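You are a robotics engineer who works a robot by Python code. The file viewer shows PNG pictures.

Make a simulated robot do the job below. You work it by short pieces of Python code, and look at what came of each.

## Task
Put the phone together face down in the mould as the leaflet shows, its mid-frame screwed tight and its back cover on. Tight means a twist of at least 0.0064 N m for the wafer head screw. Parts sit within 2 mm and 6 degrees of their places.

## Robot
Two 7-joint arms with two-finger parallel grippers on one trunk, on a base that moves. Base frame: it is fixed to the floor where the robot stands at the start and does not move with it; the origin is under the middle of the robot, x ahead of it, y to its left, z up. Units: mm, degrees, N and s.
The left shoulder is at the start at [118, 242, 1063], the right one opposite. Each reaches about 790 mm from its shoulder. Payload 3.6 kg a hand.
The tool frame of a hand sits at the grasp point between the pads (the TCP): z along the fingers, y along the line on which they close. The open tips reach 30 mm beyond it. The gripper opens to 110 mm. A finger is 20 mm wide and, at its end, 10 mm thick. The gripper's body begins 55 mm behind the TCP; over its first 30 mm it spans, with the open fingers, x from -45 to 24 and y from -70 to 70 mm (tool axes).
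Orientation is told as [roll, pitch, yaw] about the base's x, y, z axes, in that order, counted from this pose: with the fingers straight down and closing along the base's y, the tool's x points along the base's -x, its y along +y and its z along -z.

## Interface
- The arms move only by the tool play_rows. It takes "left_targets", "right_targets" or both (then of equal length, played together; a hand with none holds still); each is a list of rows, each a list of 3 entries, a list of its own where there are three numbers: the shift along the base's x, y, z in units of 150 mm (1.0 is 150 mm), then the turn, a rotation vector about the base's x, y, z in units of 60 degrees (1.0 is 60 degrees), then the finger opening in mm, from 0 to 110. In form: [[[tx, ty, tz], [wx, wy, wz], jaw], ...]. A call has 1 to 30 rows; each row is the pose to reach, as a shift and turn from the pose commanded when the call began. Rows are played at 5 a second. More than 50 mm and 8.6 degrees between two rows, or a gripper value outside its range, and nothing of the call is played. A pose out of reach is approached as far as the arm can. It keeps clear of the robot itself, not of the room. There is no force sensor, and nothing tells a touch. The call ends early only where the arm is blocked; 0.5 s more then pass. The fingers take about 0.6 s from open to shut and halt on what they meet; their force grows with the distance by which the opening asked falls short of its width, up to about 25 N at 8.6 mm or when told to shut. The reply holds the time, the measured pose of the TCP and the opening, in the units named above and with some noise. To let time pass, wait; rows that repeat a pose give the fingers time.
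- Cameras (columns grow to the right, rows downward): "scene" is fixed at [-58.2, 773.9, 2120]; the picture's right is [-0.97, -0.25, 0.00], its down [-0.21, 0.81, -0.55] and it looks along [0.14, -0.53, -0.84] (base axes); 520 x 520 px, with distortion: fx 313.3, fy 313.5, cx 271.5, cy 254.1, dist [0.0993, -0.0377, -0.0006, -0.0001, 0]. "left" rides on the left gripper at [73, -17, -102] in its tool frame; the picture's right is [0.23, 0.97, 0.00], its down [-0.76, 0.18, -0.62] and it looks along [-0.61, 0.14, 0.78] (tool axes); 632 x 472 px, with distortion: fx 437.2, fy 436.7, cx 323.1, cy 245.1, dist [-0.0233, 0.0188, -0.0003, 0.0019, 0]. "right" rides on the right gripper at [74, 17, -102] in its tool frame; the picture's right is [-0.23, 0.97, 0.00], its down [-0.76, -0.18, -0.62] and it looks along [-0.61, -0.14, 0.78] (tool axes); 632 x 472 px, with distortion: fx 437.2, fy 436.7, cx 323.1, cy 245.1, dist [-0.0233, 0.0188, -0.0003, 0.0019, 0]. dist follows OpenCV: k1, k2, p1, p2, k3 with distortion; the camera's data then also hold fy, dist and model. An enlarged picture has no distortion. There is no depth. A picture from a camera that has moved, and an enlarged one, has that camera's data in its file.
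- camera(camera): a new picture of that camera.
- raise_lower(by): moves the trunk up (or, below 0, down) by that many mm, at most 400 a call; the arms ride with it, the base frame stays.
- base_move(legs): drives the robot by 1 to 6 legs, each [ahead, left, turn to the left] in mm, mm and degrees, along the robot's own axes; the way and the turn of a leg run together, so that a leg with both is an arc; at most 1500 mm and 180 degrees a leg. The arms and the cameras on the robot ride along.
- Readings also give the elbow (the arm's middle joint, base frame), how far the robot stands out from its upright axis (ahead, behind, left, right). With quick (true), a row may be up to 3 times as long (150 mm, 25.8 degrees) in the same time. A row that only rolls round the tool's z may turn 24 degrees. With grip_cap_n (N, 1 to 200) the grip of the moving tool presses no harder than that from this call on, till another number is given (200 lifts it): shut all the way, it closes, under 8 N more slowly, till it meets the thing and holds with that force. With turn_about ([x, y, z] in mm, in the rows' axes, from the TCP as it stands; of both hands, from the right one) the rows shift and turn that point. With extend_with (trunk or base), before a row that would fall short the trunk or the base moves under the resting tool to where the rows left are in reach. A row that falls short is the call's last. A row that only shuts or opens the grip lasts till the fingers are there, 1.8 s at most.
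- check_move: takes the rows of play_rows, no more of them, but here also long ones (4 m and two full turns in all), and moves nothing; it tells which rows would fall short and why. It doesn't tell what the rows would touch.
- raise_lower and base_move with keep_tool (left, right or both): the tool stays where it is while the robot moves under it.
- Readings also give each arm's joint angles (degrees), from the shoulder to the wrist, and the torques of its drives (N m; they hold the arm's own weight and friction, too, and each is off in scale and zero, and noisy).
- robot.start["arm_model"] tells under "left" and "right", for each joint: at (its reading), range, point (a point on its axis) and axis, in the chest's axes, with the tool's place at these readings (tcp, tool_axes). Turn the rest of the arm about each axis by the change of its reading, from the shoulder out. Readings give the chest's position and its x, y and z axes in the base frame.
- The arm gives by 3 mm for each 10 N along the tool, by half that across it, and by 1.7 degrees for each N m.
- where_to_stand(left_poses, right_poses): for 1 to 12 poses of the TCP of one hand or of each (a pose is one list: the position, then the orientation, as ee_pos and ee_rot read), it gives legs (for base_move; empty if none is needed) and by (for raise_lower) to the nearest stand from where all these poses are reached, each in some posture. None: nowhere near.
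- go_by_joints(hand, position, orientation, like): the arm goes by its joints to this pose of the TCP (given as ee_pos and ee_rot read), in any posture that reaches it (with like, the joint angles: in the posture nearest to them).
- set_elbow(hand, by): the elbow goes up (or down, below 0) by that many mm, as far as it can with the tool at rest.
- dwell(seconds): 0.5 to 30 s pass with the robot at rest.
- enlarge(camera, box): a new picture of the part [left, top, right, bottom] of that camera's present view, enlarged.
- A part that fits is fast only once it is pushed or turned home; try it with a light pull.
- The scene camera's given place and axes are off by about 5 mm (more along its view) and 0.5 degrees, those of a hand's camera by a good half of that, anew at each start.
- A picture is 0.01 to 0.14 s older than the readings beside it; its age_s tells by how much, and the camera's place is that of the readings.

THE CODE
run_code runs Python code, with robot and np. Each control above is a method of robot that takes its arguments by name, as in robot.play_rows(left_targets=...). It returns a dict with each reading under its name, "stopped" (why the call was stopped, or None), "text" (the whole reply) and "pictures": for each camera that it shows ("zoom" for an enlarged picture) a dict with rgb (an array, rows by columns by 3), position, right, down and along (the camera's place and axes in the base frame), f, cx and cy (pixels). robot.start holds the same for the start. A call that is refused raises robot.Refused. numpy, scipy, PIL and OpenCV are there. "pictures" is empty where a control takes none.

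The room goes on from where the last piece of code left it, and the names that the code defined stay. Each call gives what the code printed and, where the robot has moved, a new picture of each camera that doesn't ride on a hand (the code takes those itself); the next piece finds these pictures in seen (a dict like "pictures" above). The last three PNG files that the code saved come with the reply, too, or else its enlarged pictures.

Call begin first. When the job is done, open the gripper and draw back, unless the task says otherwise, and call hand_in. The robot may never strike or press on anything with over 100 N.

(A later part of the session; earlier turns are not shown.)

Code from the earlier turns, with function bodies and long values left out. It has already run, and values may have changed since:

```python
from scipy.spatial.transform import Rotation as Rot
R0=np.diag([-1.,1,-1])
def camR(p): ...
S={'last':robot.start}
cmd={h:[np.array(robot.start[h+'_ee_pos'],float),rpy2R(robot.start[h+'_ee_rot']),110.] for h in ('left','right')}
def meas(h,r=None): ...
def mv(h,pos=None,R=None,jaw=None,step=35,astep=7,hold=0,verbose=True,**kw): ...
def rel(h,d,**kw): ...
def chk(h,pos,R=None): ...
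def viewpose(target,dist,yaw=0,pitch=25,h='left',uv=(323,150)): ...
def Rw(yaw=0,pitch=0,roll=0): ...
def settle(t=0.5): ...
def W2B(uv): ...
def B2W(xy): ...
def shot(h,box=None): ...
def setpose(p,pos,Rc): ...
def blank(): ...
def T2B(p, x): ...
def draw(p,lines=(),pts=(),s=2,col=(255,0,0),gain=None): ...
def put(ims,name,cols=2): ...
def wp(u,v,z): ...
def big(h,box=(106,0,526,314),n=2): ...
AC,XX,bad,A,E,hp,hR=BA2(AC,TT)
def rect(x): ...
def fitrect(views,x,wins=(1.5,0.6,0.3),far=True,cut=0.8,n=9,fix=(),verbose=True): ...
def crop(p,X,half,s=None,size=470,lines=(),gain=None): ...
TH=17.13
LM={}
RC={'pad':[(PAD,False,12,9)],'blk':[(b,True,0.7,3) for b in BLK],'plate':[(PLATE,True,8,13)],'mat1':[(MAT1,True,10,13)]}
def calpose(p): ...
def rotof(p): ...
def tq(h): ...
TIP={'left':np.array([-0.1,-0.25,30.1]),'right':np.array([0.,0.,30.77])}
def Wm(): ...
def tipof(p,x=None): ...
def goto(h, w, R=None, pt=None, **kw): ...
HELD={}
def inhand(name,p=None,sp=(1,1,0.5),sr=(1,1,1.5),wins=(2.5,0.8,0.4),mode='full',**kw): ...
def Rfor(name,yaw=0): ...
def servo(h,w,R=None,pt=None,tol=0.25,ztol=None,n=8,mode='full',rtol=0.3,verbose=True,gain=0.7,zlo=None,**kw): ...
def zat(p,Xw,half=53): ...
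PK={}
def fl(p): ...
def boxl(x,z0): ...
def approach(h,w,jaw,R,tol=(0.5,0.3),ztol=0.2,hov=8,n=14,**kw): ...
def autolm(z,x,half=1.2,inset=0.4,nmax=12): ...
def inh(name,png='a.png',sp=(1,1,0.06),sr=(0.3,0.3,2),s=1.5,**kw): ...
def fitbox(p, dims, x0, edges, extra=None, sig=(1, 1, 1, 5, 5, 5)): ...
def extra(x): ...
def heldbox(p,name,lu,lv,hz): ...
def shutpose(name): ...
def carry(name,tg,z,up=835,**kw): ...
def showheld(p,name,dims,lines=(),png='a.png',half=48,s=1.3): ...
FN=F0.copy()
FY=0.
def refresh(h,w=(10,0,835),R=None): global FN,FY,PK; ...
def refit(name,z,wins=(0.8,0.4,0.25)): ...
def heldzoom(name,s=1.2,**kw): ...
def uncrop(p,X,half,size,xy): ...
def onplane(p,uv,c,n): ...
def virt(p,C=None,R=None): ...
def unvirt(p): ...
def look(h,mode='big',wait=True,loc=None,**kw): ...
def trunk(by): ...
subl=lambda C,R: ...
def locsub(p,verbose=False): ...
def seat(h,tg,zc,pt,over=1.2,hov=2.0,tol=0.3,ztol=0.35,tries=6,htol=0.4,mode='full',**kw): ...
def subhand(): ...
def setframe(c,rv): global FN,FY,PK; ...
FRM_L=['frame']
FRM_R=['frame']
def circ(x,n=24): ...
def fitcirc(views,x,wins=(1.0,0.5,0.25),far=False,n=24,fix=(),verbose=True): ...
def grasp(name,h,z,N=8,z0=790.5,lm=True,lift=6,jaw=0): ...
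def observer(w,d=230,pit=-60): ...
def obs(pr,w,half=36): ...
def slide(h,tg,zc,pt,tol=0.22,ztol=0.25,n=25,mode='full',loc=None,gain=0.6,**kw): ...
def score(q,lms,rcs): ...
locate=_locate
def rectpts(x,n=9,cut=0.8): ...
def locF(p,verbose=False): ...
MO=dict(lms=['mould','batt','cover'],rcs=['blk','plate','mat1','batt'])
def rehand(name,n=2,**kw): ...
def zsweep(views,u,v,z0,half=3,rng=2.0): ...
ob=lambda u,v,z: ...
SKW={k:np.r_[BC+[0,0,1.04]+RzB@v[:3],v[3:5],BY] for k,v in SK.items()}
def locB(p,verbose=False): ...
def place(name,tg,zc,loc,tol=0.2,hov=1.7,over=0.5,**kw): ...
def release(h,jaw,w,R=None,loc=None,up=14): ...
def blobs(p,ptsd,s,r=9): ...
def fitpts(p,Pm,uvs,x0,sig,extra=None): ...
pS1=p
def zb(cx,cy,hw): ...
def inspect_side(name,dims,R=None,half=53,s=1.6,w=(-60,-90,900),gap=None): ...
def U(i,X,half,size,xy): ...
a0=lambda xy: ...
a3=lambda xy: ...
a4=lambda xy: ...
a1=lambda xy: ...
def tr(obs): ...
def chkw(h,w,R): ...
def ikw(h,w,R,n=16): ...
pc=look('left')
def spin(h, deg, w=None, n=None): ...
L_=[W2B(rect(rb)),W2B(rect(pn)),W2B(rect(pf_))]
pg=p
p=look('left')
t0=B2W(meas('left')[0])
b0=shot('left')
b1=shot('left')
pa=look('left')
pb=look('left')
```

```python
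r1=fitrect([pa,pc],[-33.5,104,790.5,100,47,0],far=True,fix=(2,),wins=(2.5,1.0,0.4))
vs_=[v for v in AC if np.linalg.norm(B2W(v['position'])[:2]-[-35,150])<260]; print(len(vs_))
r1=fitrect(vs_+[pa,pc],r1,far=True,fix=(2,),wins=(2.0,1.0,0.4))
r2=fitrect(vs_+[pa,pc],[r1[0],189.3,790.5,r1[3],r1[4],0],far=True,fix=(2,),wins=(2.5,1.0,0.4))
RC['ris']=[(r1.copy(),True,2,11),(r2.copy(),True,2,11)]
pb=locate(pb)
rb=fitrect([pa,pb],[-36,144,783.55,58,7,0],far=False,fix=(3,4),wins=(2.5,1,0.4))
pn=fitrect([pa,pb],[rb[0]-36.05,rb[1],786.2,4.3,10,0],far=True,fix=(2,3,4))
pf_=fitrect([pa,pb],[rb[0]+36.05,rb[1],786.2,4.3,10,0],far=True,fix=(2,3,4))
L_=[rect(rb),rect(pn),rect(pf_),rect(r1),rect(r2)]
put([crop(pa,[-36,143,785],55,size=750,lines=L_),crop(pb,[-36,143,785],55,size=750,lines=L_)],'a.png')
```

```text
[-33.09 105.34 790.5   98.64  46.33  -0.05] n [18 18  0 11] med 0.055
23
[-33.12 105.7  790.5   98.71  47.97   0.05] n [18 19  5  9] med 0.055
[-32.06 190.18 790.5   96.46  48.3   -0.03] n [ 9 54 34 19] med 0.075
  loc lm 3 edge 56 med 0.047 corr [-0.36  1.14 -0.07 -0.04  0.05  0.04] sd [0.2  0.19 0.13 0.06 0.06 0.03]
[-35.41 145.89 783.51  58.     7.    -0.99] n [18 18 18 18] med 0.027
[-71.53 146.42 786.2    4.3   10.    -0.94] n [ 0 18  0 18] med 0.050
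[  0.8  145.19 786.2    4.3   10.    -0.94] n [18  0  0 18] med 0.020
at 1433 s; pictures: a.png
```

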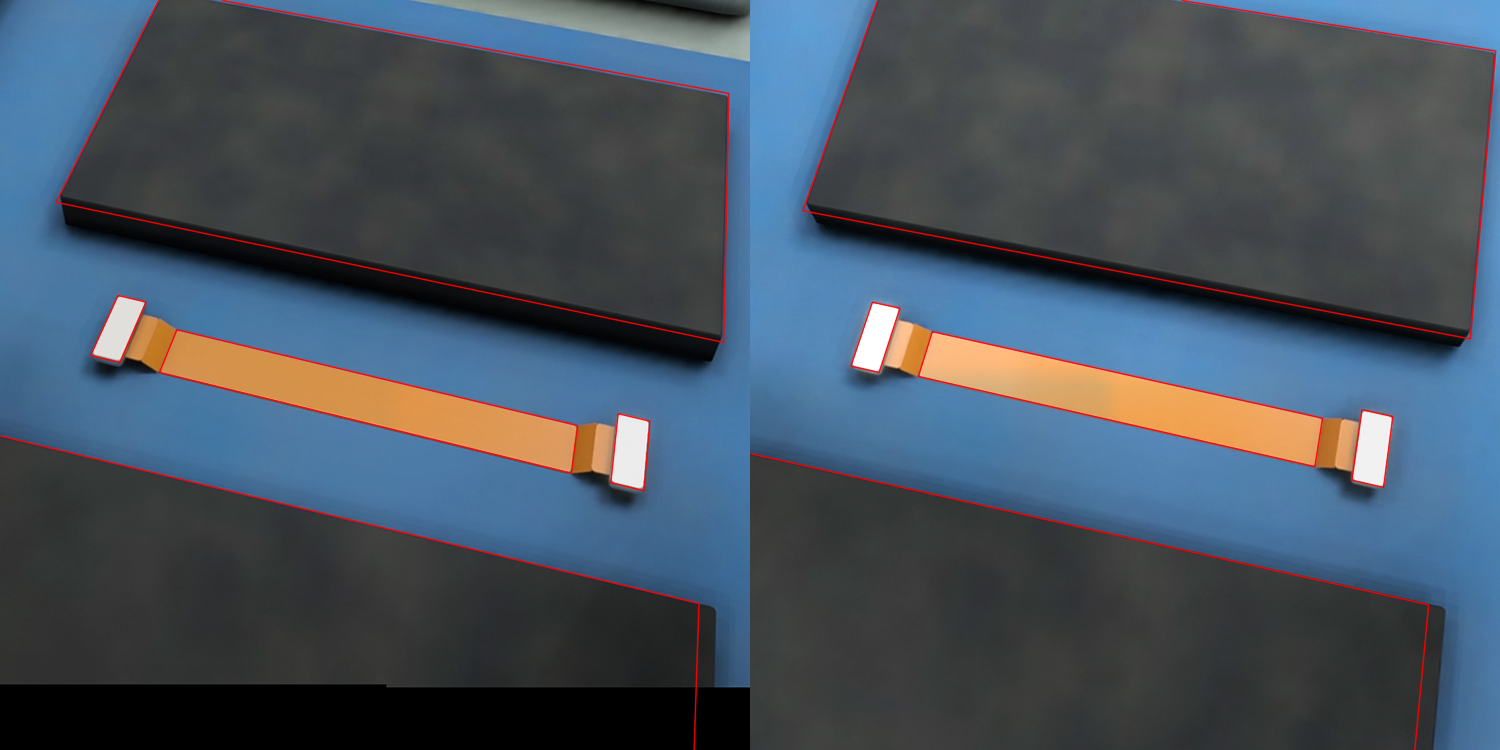

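```python
r1=fitrect([pa,pb,pc],[-33.1,105.3,790.5,98.6,46.3,0],far=True,fix=(2,),wins=(0.8,0.4))
r2=fitrect([pa,pb,pc],[-33.1,189.2,790.5,98.6,46.3,0],far=True,fix=(2,3,4),wins=(1.5,0.6,0.4))
RC['ris']=[(r1.copy(),True,2,11),(r2.copy(),True,2,11)]
uc=(pn[0]+pf_[0])/2; vc=(pn[1]+pf_[1]+2*rb[1])/4; yw=-0.97
RC['flex']=[(rb.copy(),False,1.0,9),(pn.copy(),True,0.7,4),(pf_.copy(),True,0.7,4)]
R=Rw(270+yw)
goto('left',[uc,vc-1.7,812],R,jaw=80.5,step=10,verbose=False)
p=servo('left',[uc,vc-1.7,793],R,tol=0.6,ztol=1,n=5)
p=servo('left',[uc,vc-1.7,784.6],R,tol=(0.3,0.5),ztol=0.25,n=16,gain=0.6); print(tq('left'))
L_=[W2B(rect(rb)),W2B(rect(pn)),W2B(rect(pf_))]
put([draw(zat(p,pf_[:3],53),L_,s=1.2,gain=0.8),draw(zat(p,pn[:3],53),L_,s=1.2,gain=0.8)],'a.png')
```

```text
[-33.13 105.1  790.5   98.75  46.4   -0.01] n [27 27  0 27] med 0.062
[-33.14 189.12 790.5   98.6   46.3    0.01] n [18  6  1 25] med 0.033
servo left it 5 at [-35.64 144.77 792.73] err [-0.28  0.62 -0.27] rot err [-0.   -0.07 -0.14] sd [0.13 0.07 0.08] not within tol
servo left it 2 at [-35.34 144.45 784.58] err [ 0.03  0.31 -0.02] rot err [ 0.12 -0.07 -0.15] sd [0.12 0.11 0.09] OK
[13.12  0.32  6.8   1.89  0.06  0.03  0.02]
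at 1442 s; pictures: scene, a.png
```

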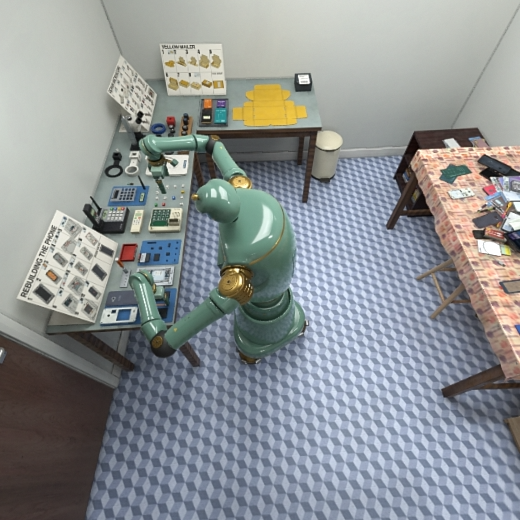

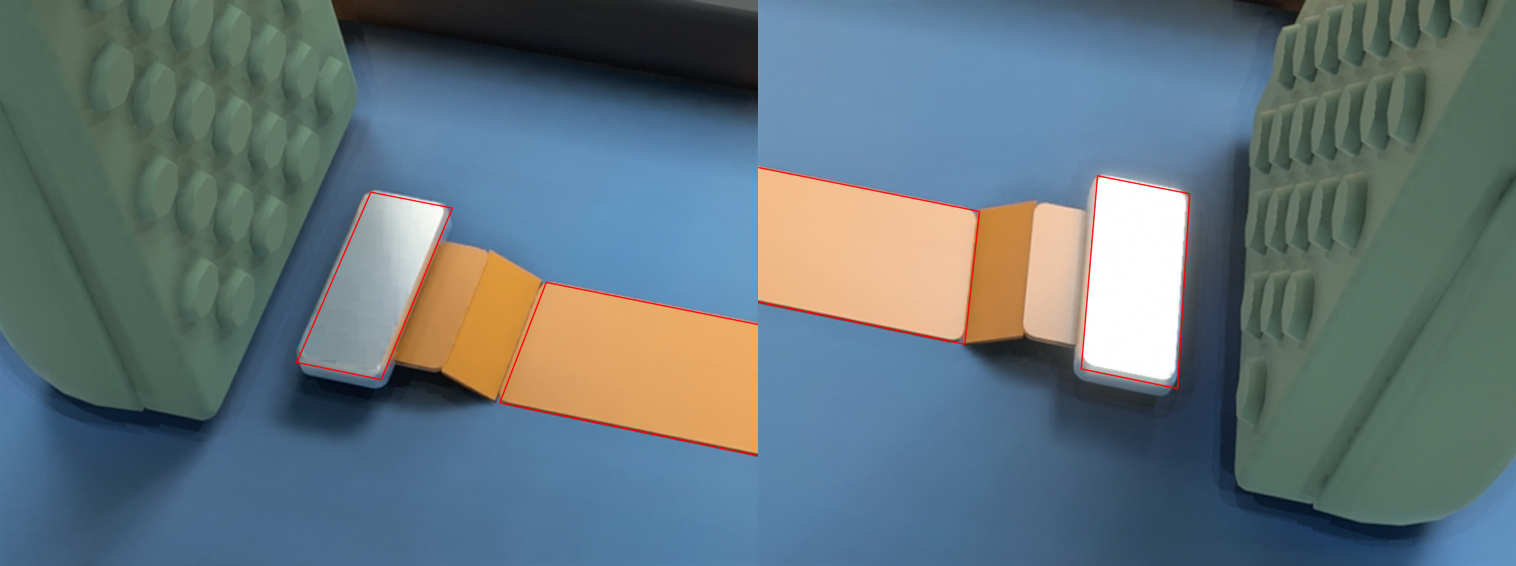

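```python
RCF=RC.pop('flex')
r=mv('left',jaw=73.5,verbose=False,grip_cap_n=6); r=settle(1.0); print(r['left_finger_gap'])
pg=look('left'); print(tipof(pg))
HELD['flex']={'LM':[],'RC':RCF,'pg':pg,'c':np.array([uc,vc,783.25]),'h':'left','A':Wm()@Rot.from_euler('z',yw,degrees=True).as_matrix(),'box':'big'}
shutpose('flex')
rel('left',[0,0,10],step=3,verbose=False); settle(1.0)
b1=setpose(shot('left'),pg['position'],camR(pg))
put([draw(zat(b1,pf_[:3],53),L_,s=1.2,gain=0.8),draw(zat(b1,pn[:3],53),L_,s=1.2,gain=0.8)],'a.png'); print(S['last']['left_finger_gap'])
```

```text
75.8
  loc lm 0 edge 38 med 0.013 corr [-0.43  0.63  0.1  -0.04  0.02  0.02] sd [0.17 0.11 0.11 0.05 0.06 0.03]
[-35.74 144.84 784.6 ]
flex [1.02 0.36 1.35]
75.8
at 1446 s; pictures: scene, a.png
```

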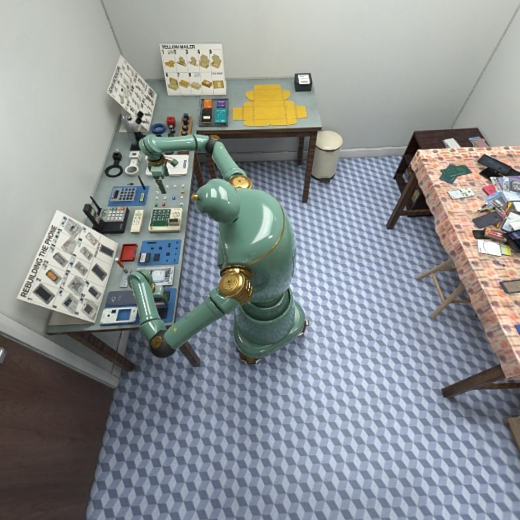

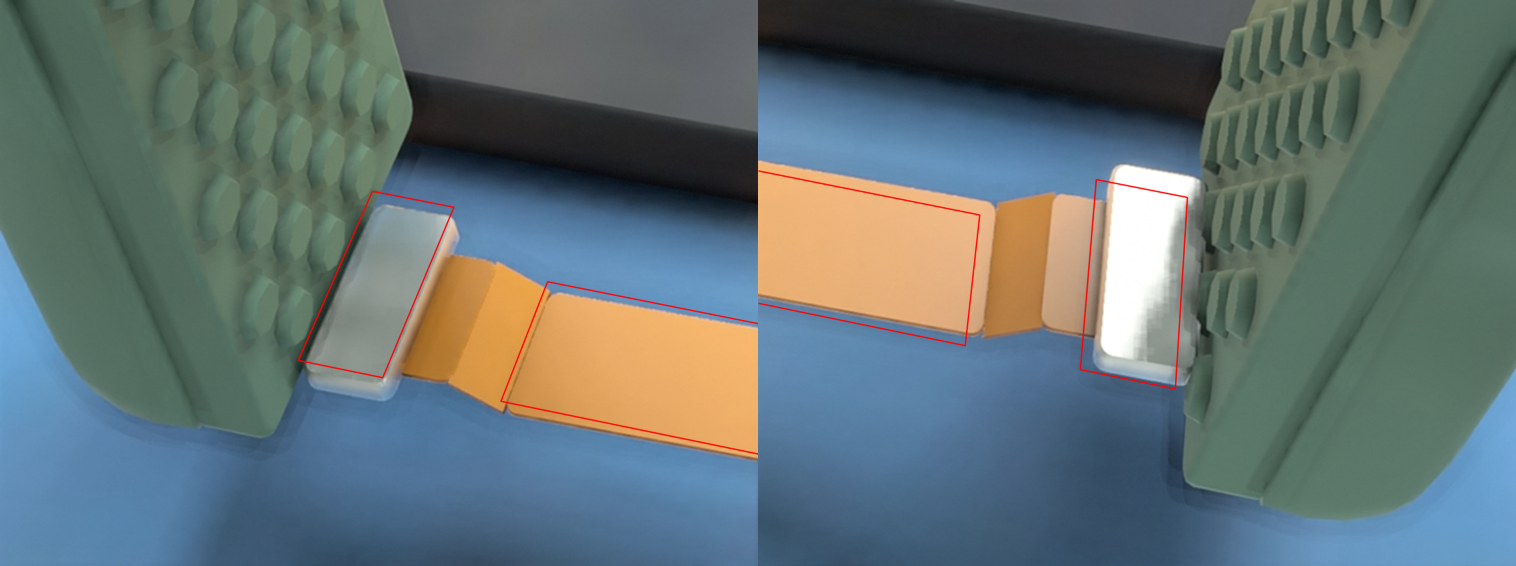

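```python
H=HELD['flex']; pg0=pg
bb=big('left'); q=inhand('flex',bb,sp=(2,2,1),sr=(3,2,3),wins=(2.0,0.8,0.4)); H['pg']=q
q=inhand('flex',bb,sp=(2,2,1),sr=(3,2,3),wins=(0.6,0.3)); H['pg']=q
print('rel rot',Rot.from_matrix(R0.T@H['Rt']).as_euler('xyz',degrees=True))
goto('left',[-35,144,860],step=12,verbose=False)
goto('left',[-30,120,880],Rw(180),step=25,verbose=False)
goto('left',[-30,-20,890],Rw(90),step=25,verbose=False); print(S['last']['left_joint angles'],S['last']['left_finger_gap'])
P,R=viewpose(wp(-30,-20,890),250,TH+90,-58,'right',uv=(323,190)); print(B2W(P+R@TIP['right'])); chk('right',P,R)
b1=setpose(shot('left'),q['position'],camR(q))
put([draw(zat(b1,pf_[:3],53),L_,s=1.2,gain=0.8),draw(zat(b1,pn[:3],53),L_,s=1.2,gain=0.8)],'a.png')
```

```text
loc lm 0 edge 45 med 0.018 corr [ 0.56 -0.77 -1.65  0.41 -1.52 -0.47] sd [0.05 0.18 0.3  0.87 1.03 0.59]
flex in tool [ 1.78 -0.18 -0.32] tilt [  1.3   -0.92 -91.64]
  loc lm 0 edge 45 med 0.011 corr [-0.06 -0.18 -0.34 -0.19 -1.    0.57] sd [0.06 0.18 0.33 0.87 0.94 0.54]
flex in tool [ 1.97 -0.11 -0.65] tilt [  1.96  -1.84 -91.06]
rel rot [-0.1   2.41 90.1 ]
[109.6, 7.9, -99.0, 87.7, -112.9, 99.1, -40.2] 75.8
[ -42.3  -117.34  886.02]
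every row is in reach
at 1454 s; pictures: scene, a.png
```

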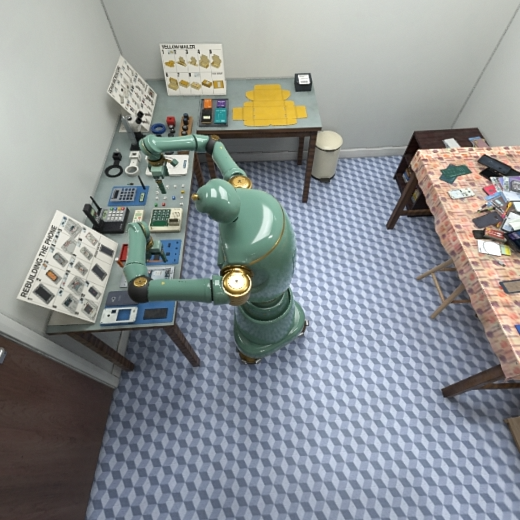

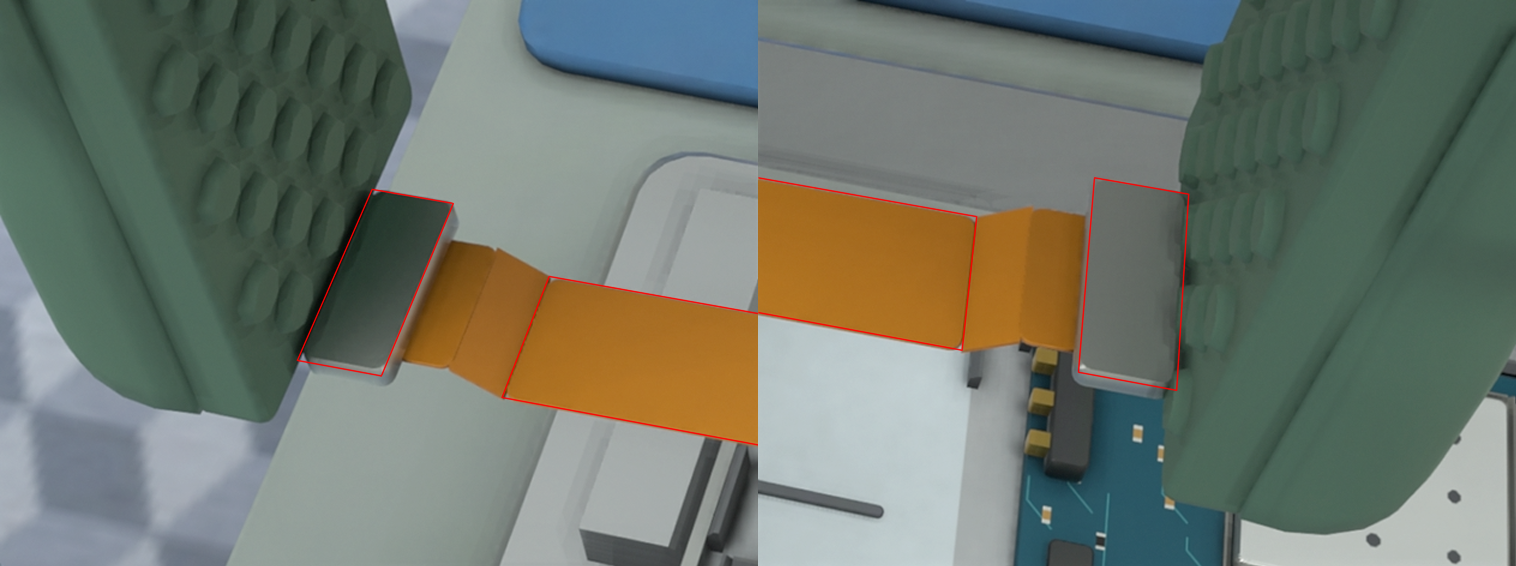

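```python
goto('right',[-50,-300,950],Rw(90,-30),verbose=False)
goto('right',[-45,-220,900],R,verbose=False)
mv('right',P,R,jaw=110,step=25,verbose=False); settle()
pl=look('left'); print(tipof(pl),rotof(pl))
def flexlines(p):
    H=HELD['flex']; out=[]
    for (du,lu,lv,z) in [(0,58,7,0),(0,58,7,0.3),(36.1,4.3,10,1.75),(36.1,4.3,10,2.95),(-36.1,4.3,10,1.75),(-36.1,4.3,10,2.95)]:
        c=np.array([[1,1],[1,-1],[-1,-1],[-1,1],[1,1]])*[lu/2,lv/2]+[du,0]; out.append(T2B(p,H['pt']+np.c_[c,np.full(5,z)]@H['Rt'].T))
    return out
def fing(p,g): return [T2B(p,TIP[p['hand']]+np.array([[xx,s*g,-8],[xx,s*g,0],[xx,s*(g+10),0]])) for s in (1,-1) for xx in (10,-10)]
po=calpose(shot('right'))
zA=zat(po,tipof(pl,TIP['left']+[0,36,0]),53); zB=zat(po,tipof(pl,TIP['left']+[0,-36,0]),53)
LL_=flexlines(pl)+[(l,(0,255,0)) for l in fing(pl,38.2)]
put([draw(zA,LL_,s=1.2,gain=0.7),draw(zB,LL_,s=1.2,gain=0.7),draw(zA,s=1.2,gain=0.7),draw(zB,s=1.2,gain=0.7)],'a.png')
```

```text
loc lm 51 edge 106 med 0.039 corr [-1.23 -1.34  1.23  0.16 -0.03  0.05] sd [0.16 0.09 0.09 0.02 0.04 0.01]
[-31.64 -20.08 891.06] [ 0.21 -0.09 90.01]
at 1461 s; pictures: scene, a.png
```

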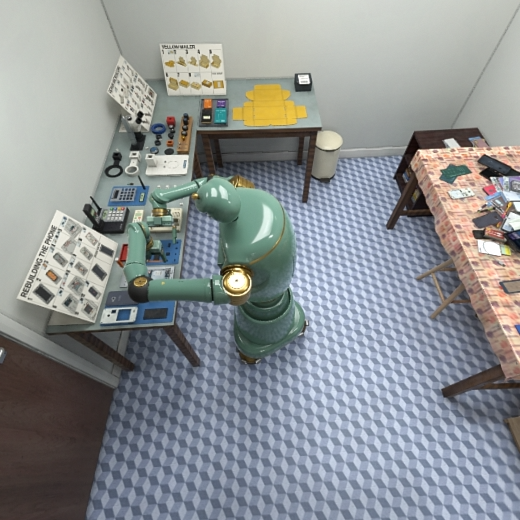

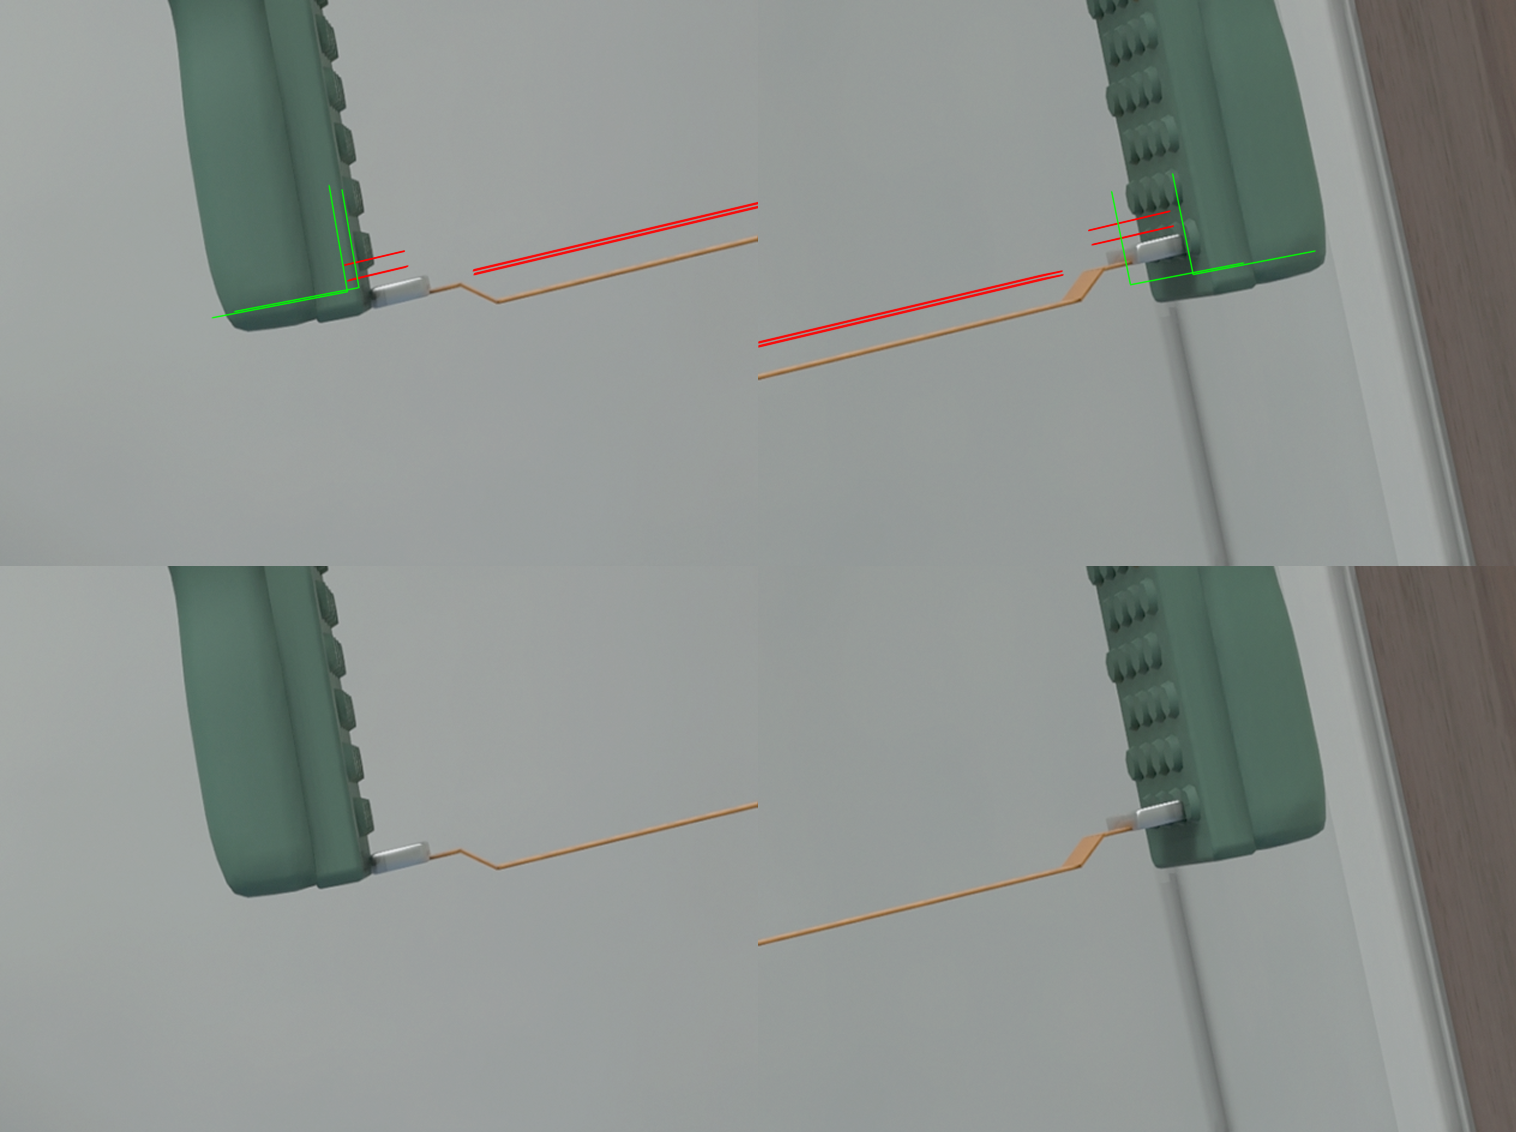

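```python
H=HELD['flex']; H['pt']=TIP['left']+np.array([1.62,-0.03,0.0])
goto('right',[-45,-220,900],verbose=False); goto('right',[-50,-300,950],Rw(90,-30),verbose=False)
print(FN,FY)
sc_=fitrect([pS1],[-55.4,3.7,799.08,3.4,9.0,0],far=True,fix=(2,))
ra=fitrect([pS1],[-19.0,8.1,798.15,43.3,0.8,0],far=False,fix=(2,3),wins=(0.5,0.3),n=15)
rb_=fitrect([pS1],[-19.0,-0.4,798.15,43.3,0.8,0],far=False,fix=(2,3),wins=(0.5,0.3),n=15)
goto('left',[-19.3,5.5,830],Rw(90),step=15,verbose=False)
p=look('left',loc=locF); print(tipof(p),rotof(p))
for x_ in (sc_,SKW['con'],ra,rb_): fitrect([p],x_,far=x_[4]>2,fix=(2,3,4),wins=(0.5,0.3),n=15)
put([crop(p,[-19,4,799],48,size=1100,lines=[rect(sc_),rect(SKW['con']),rect(ra),rect(rb_)])],'a.png',cols=1)
```

```text
[ -0.23  -0.12 796.28] 0.021126940338535738
[-54.41   3.86 799.08   3.89   8.9    0.12] n [9 0 0 7] med 0.014
[-19.1    8.21 798.15  43.3    1.    -0.01] n [15  0 15 15] med 0.003
[-19.11  -0.39 798.15  43.3    1.02   0.02] n [15  0 15 15] med 0.003
[-19.09   4.09 831.08] [ 0.25  0.01 89.91]
[-53.22   4.47 799.08   3.89   8.9   20.64] n [0 5 7 0] med 0.032
[ 16.92   3.7  799.08   3.56   9.14  19.33] n [0 0 6 0] med 0.010
[-18.54   8.41 798.15  43.3    1.    -0.13] n [12 14 15 15] med 0.050
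[-18.86  -0.2  798.15  43.3    1.02  -0.14] n [10  0 15 15] med 0.033
at 1466 s; pictures: scene, a.png
```

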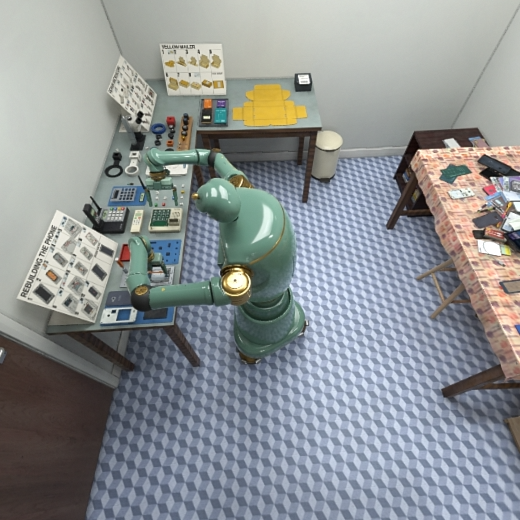

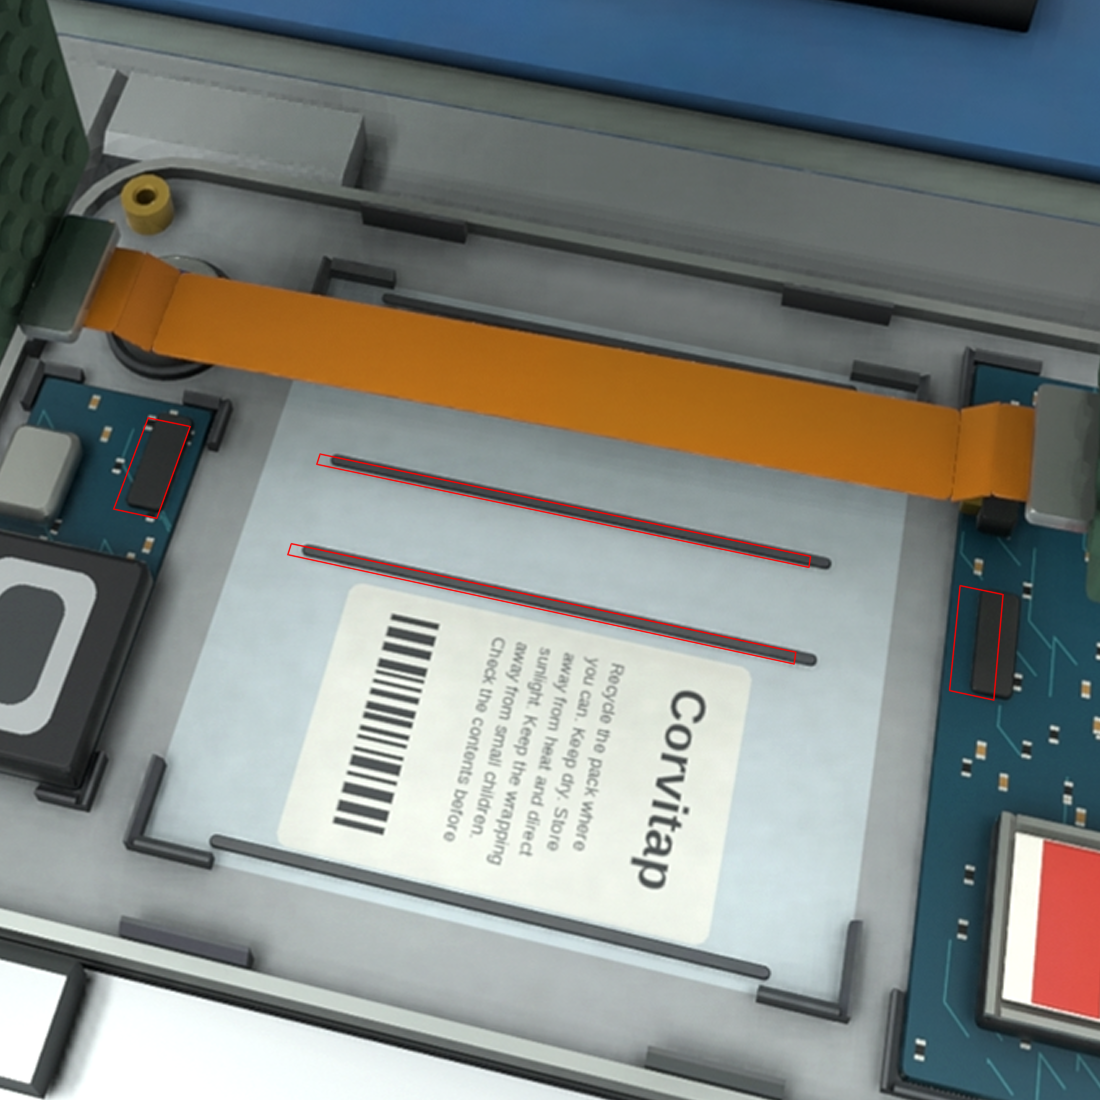

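```python
goto('left',[-19.3,5.5,850],Rw(90),step=15,verbose=False)
pq=look('left',**MO)
print(len(LM['frame']),FRM_L,FRM_R,[len(LM[k]) for k in LM],list(LM))
put([crop(pq,[-19,4,799],60,size=1100,lines=[rect(sc_),rect(SKW['con']),rect(ra),rect(rb_),rect(PK['batt'])])],'a.png',cols=1)
print([np.round(B2W(l['X']),1).tolist() for l in LM['frame']]); print(RC['frame'])
```

```text
loc lm 2 edge 43 med 0.016 corr [-1.27 -0.65  1.42 -0.01 -0.01 -0.01] sd [0.23 0.2  0.15 0.06 0.05 0.03]
52 ['frame'] ['frame'] [35, 9, 17, 13, 52, 32] ['batt', 'cover', 'mid', 'mould', 'frame', 'mb']
[[-14.2, -9.5, 797.5], [-21.2, -11.8, 797.5], [-6.6, -12.3, 797.6], [-13.2, -16.1, 797.5], [-17.3, -15.0, 797.5], [-8.7, -19.3, 797.5], [-16.2, -18.8, 797.6], [-19.4, -21.4, 797.5], [-7.7, -7.2, 797.6], [2.1, -25.1, 797.7], [-23.2, -20.7, 797.5], [12.1, 24.6, 797.9], [-6.3, -15.8, 797.5], [-28.7, -20.3, 797.6], [-20.1, -8.3, 797.6], [-19.2, -4.6, 797.5], [-23.2, -6.4, 797.5], [-28.7, -16.6, 797.6], [51.7, 29.0, 797.6], [13.9, 29.1, 797.6], [-21.2, -16.7, 797.4], [-2.8, -13.4, 797.6], [-32.0, -7.0, 797.5], [-31.9, -18.8, 797.5], [-4.4, -3.3, 797.5], [-28.7, -10.9, 797.6], [-2.9, -18.5, 797.6], [-14.2, -5.1, 797.5], [8.4, 20.6, 797.9], [-35.9, -20.2, 797.6], [-32.0, -12.0, 797.5], [58.9, 11.7, 797.5], [54.3, -30.7, 798.3], [5.2, 33.2, 797.9], [-44.1, 24.0, 797.8], [-46.7, -26.6, 799.7], [-46.8, 26.7, 799.7], [-46.7, -20.5, 799.7], [-46.8, 20.3, 799.7], [8.5, -26.6, 799.7], [8.4, 26.7, 799.7], [12.2, -30.6, 799.1], [12.1, 30.7, 799.1], [53.6, -30.6, 799.1], [53.5, 30.7, 799.1], [-41.0, -25.1, 798.1], [-41.1, 25.1, 798.1], [-41.1, 8.2, 798.1], [-41.1, -0.3, 798.1], [-68.7, -24.5, 799.4], [-51.4, -24.5, 799.4], [-68.8, 10.6, 799.4]]
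[(array([ 64.88,  28.97, 801.12,   2.3 ,  -1.  ,   0.02]), True, 0, 4), (array([ 64.9 , -29.17, 801.12,   2.3 ,  -1.  ,   0.02]), True, 0, 4), (array([-65.36,  28.92, 801.12,   2.3 ,  -1.  ,   0.02]), True, 0, 4), (array([-65.34, -29.22, 801.12,   2.3 ,  -1.  ,   0.02]), True, 0, 4)]
at 1467 s; pictures: scene, a.png
```

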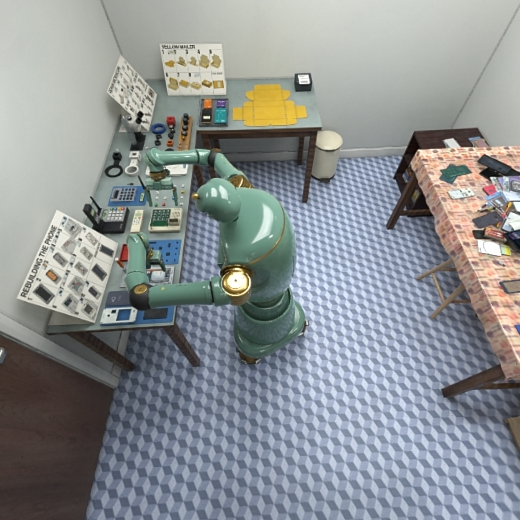

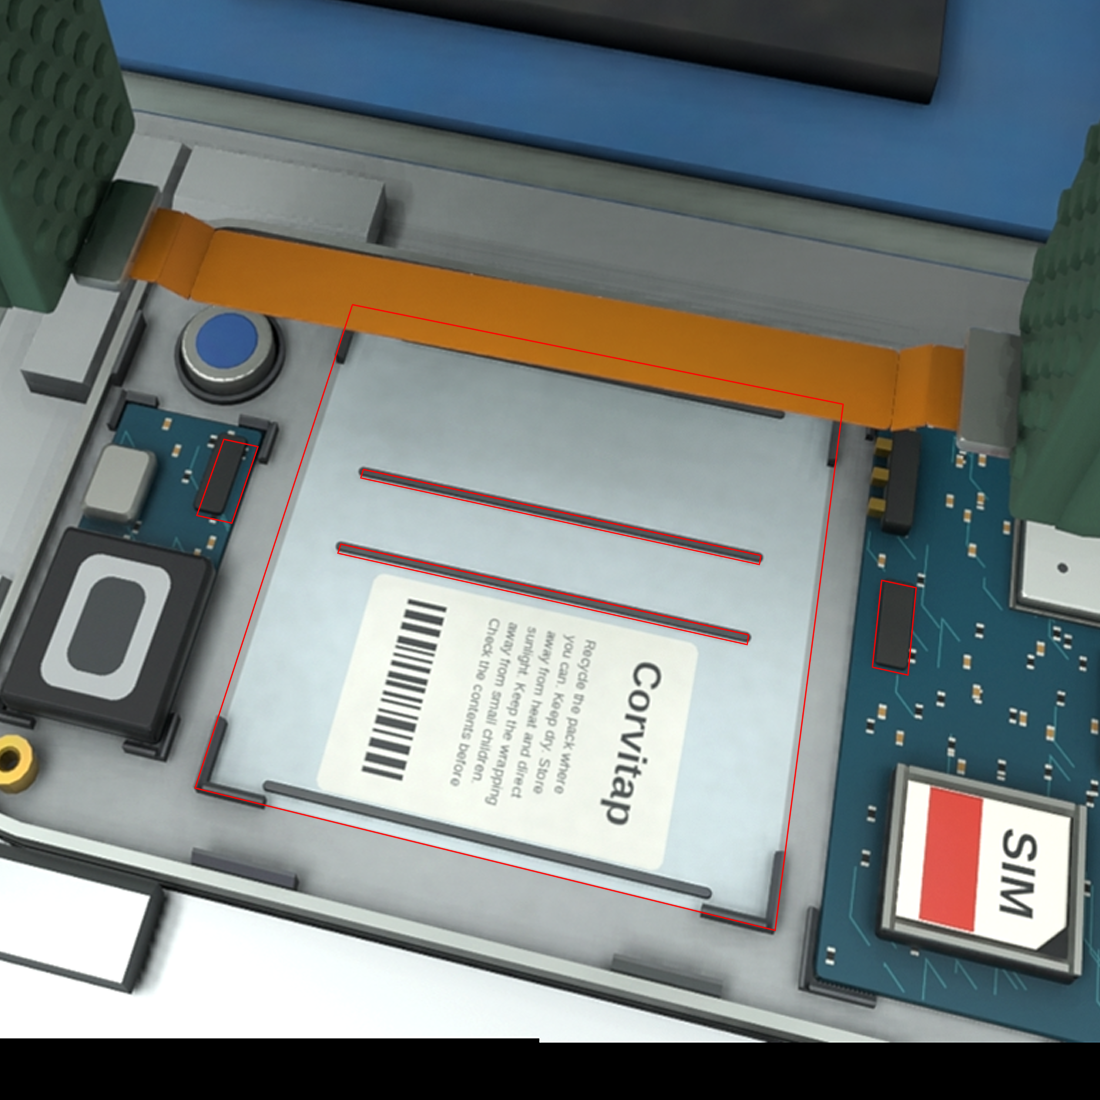

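```python
def locA(p,verbose=False): return locate(p,['frame','mb'],['frame'],verbose=verbose,sp=2.0)
q=locA(pq,True); print(tipof(q)-tipof(pq))
for x_ in (ra,rb_): fitrect([q],x_,far=False,fix=(2,3,4),wins=(0.5,0.3),n=15)
tg=np.array([-19.15,3.9])
Rf=Rfor('flex',180); print(Rot.from_matrix(Rf@R0.T).as_euler('xyz',degrees=True)-[0,0,TH])
Rp=Rot.from_rotvec(0.55*Rot.from_matrix(Rf@Rw(90).T).as_rotvec()).as_matrix()@Rw(90)
rvz=Rot.from_matrix(Rp@H['Rt']@(Wm()@Rot.from_euler('z',180,degrees=True).as_matrix()).T).as_rotvec(degrees=True)@Wm(); print('flex rot',rvz)
Rp=Rot.from_rotvec(-Wm()@np.array([rvz[0],0,rvz[2]]),degrees=True).as_matrix()@Rp
goto('left',[tg[0]+1.3,tg[1]+0.6,812],Rp,pt=H['pt'],step=10,verbose=False)
p=servo('left',[tg[0],tg[1],805],Rp,pt=H['pt'],tol=0.5,ztol=0.7,loc=locA)
print('finger A',tipof(p,TIP['left']+[0,43,0]),'B',tipof(p,TIP['left']+[0,-43,0]))
p=look('left',loc=locA)
LL_=[B2W(l) for l in flexlines(p)]; 
put([crop(p,[-19,4,799],48,size=1100,lines=[LL_[1],LL_[3],LL_[5],rect(SKW['con']),rect(ra),rect(rb_)])],'a.png',cols=1)
```

```text
loc lm 51 edge 16 med 0.019 corr [-1.3  -1.06  1.44  0.   -0.02  0.03] sd [0.21 0.21 0.12 0.07 0.06 0.03]
[-0.07 -0.39  0.03]
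[-18.94   8.08 798.15  43.3    1.    -0.01] n [15  2 15 15] med 0.038
[-18.94  -0.52 798.15  43.3    1.02   0.  ] n [15  0 15 15] med 0.026
[ 2.41  0.1  89.9 ]
flex rot [ 0.04 -1.09  0.05]
servo left it 8 at [-18.86   4.45 805.17] err [0.29 0.55 0.17] rot err [-0.3  -0.16  0.15] sd [0.16 0.15 0.12] not within tol
finger A [-61.88   6.04 806.04] B [ 24.1    6.09 804.29]
at 1477 s; pictures: scene, a.png
```

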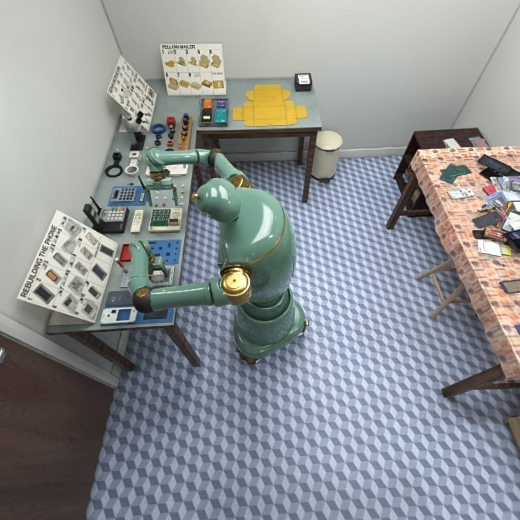

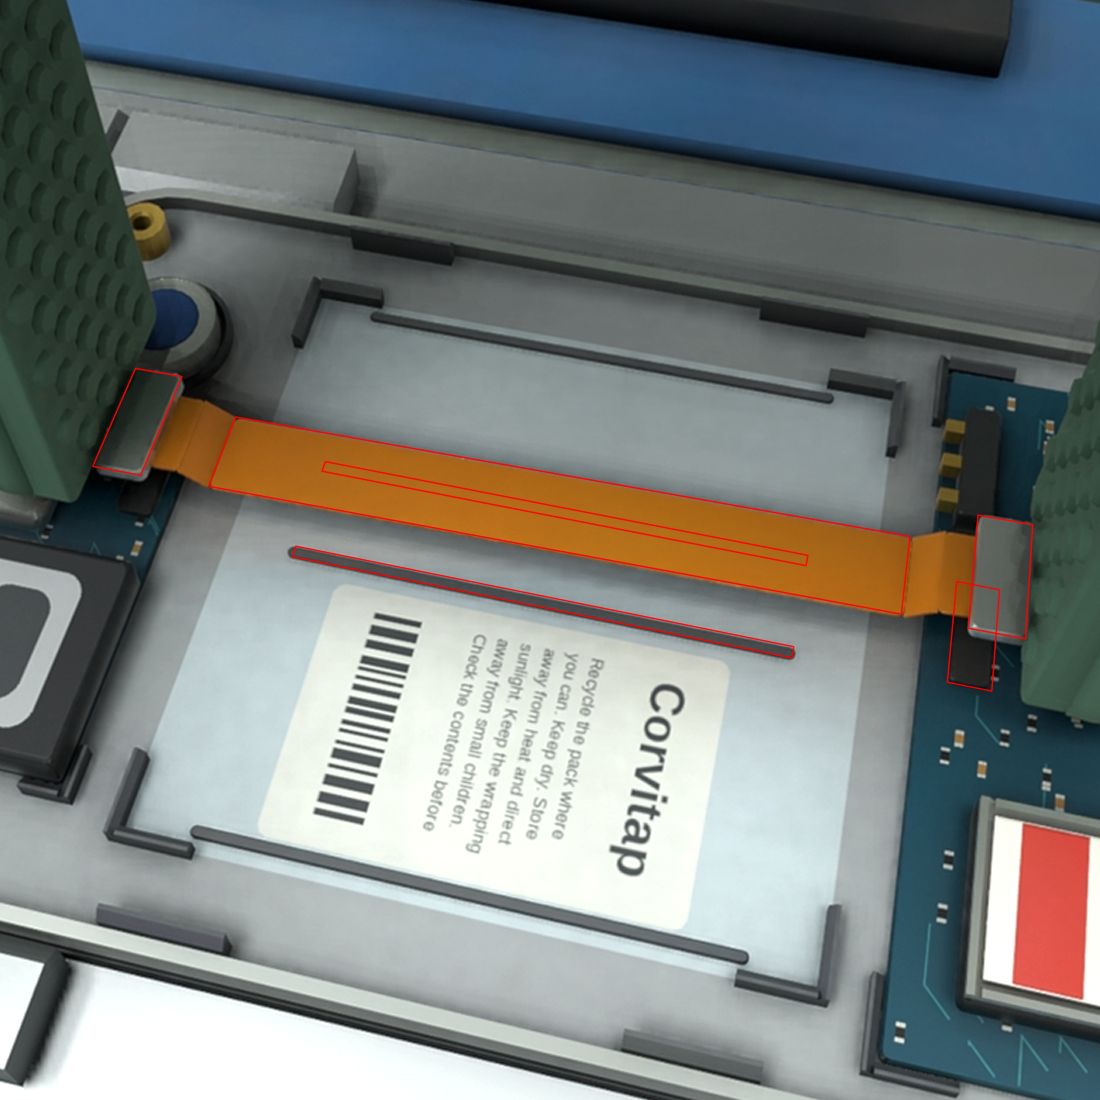

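```python
tg=np.array([-19.15,3.8])
p=seat('left',tg,800.45,H['pt'],hov=1.7,over=0.7,tol=(0.45,0.17),ztol=0.6,tries=8,loc=locA)
print('finger A',tipof(p,TIP['left']+[0,43,0]),'B',tipof(p,TIP['left']+[0,-43,0]),p['done'])
p=look('left',loc=locA)
LL_=[B2W(l) for l in flexlines(p)]; print('plugs',LL_[2][:4].mean(0),LL_[4][:4].mean(0),'ribbon ends',LL_[0][[0,3]].mean(0),LL_[0][[1,2]].mean(0),LL_[0][[0,1]].mean(0),LL_[0][[2,3]].mean(0))
put([crop(p,[-19,4,799],48,size=1100,lines=[LL_[1],LL_[3],LL_[5],rect(SKW['con']),rect(ra),rect(rb_)])],'a.png',cols=1)
```

```text
try 0 hover err [-0.25  0.24  1.25] down err [-0.61  0.2  -0.17] tips z 800.27 [14.84 -0.27  6.8 ] 
 try 1 hover err [-0.35  0.27  1.83] down err [-0.83  0.15 -0.21] tips z 800.23 [14.6  -0.4   6.58] 
 try 2 hover err [-0.11 -0.02  1.88] down err [-0.35 -0.18  0.21] tips z 800.65 [14.17 -0.54  6.25] 
 try 3 hover err [-0.18  0.05  1.39] down err [-0.76 -0.03 -0.08] tips z 800.36 [15.04 -0.44  6.91] 
 try 4 hover err [ 0.08 -0.11  1.98] down err [ 0.08 -0.36 -0.18] tips z 800.26 [14.81 -0.51  6.63] 
 try 5 hover err [-0.29 -0.02  1.19] down err [ 0.1  -0.09 -0.2 ] tips z 800.24 [14.06  0.4   5.81] OK
finger A [-62.07   5.31 801.11] B [ 23.91   5.35 799.36] True
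plugs [-55.08   3.63 801.21] [ 17.1    3.78 802.77] ribbon ends [-18.94   0.19 800.26] [-18.96   7.19 800.21] [-47.94   3.63 799.61] [ 10.04   3.76 800.86]
at 1509 s; pictures: scene, a.png
```

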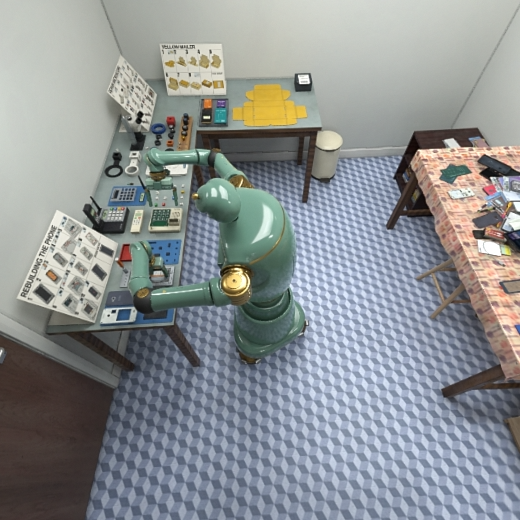

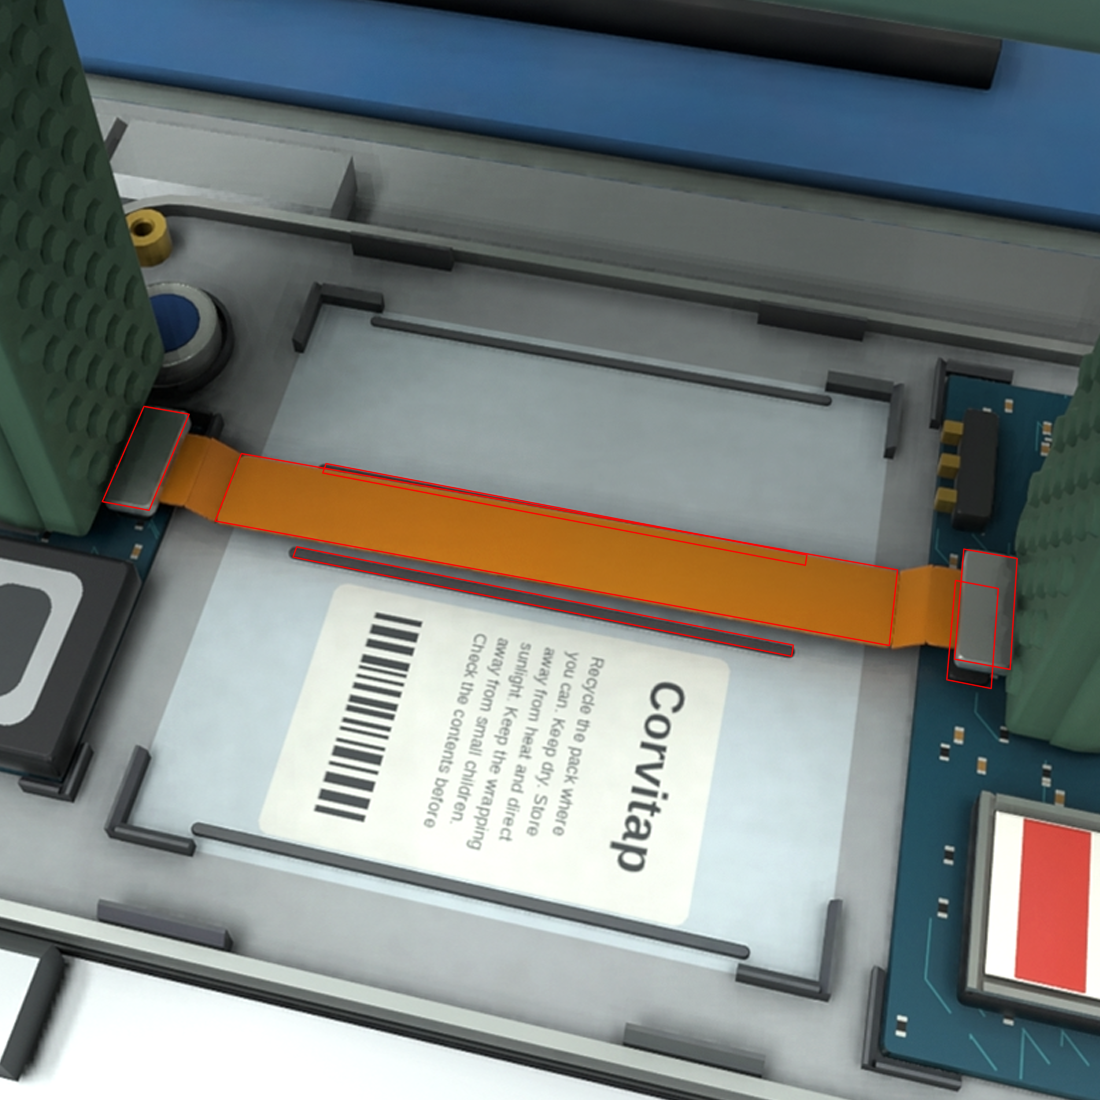

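```python
rel('left',[0,0,2.5],verbose=False)
Rp2=Rot.from_rotvec(Wm()@np.array([0,-0.62,0]),degrees=True).as_matrix()@cmd['left'][1]
c=cmd['left'][0]+cmd['left'][1]@H['pt']; mv('left',c-Rp2@H['pt'],Rp2,verbose=False)
p=seat('left',tg,800.8,H['pt'],hov=1.7,over=0.6,tol=(0.5,0.18),ztol=0.6,tries=10,loc=locA)
fb=tipof(p,TIP['left']+[0,-48,0]); print('finger A',tipof(p,TIP['left']+[0,43,0]),'B',fb,p['done'])
LL_=[B2W(l) for l in flexlines(p)]; print('plugs',LL_[2][:4].mean(0),LL_[4][:4].mean(0))
if p['done'] and fb[2]>800.05:
    mv('left',jaw=79.5,verbose=False,grip_cap_n=200); settle(1.0); rel('left',[0,0,14],step=5,verbose=False); mv('left',jaw=110,verbose=False)
    goto('left',[-19,0,826],Rw(90,8),verbose=False); p=look('left',loc=locA)
    FL=[rect(np.array([-19.15,3.8,797.85,58,7,0])),rect(np.array([16.95,3.8,800.4,4.3,10,0])),rect(np.array([-55.25,3.8,800.4,4.3,10,0]))]
    put([crop(p,[-19,4,799],48,size=1100,lines=FL)],'a.png',cols=1)
else: blank()
```

```text
try 0 hover err [-0.18 -0.17  1.28] down err [ 0.25 -0.32 -0.17] tips z 800.62 [15.03 -0.2   6.84] 
 try 1 hover err [-0.01  0.21  1.28] down err [ 0.48  0.03 -0.17] tips z 800.62 [14.95 -0.04  6.75] OK
finger A [-61.7    5.45 801.15] B [ 29.3    5.46 800.02] True
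plugs [-54.8    3.76 801.31] [ 17.36   3.93 803.45]
at 1524 s; pictures: scene, z.png
```

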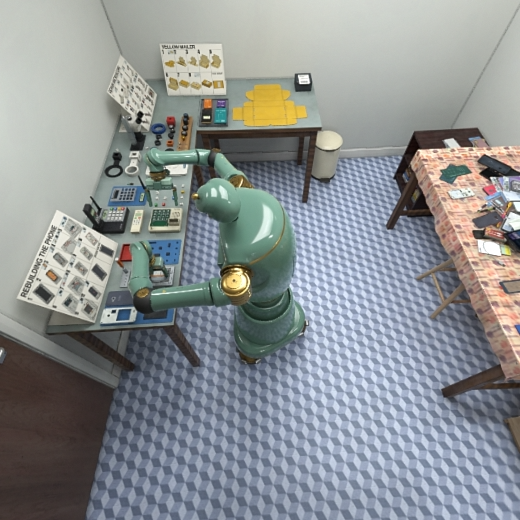

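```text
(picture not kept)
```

```python
mv('left',jaw=79.0,verbose=False,grip_cap_n=200); settle(1.0); rel('left',[0,0,14],step=5,verbose=False); mv('left',jaw=110,verbose=False)
goto('left',[-19,0,826],Rw(90,8),verbose=False); p=look('left',loc=locA)
FL=[rect(np.array([-19.15,3.8,797.85,58,7,0])),rect(np.array([16.95,3.8,800.4,4.3,10,0])),rect(np.array([-55.25,3.8,800.4,4.3,10,0])),rect(np.array([38.86,17.91,800.1,19.8,17.8,0.11]))]
put([crop(p,[-12,4,799],56,size=1200,lines=FL)],'a.png',cols=1)
```

```text
at 1528 s; pictures: scene, a.png
```

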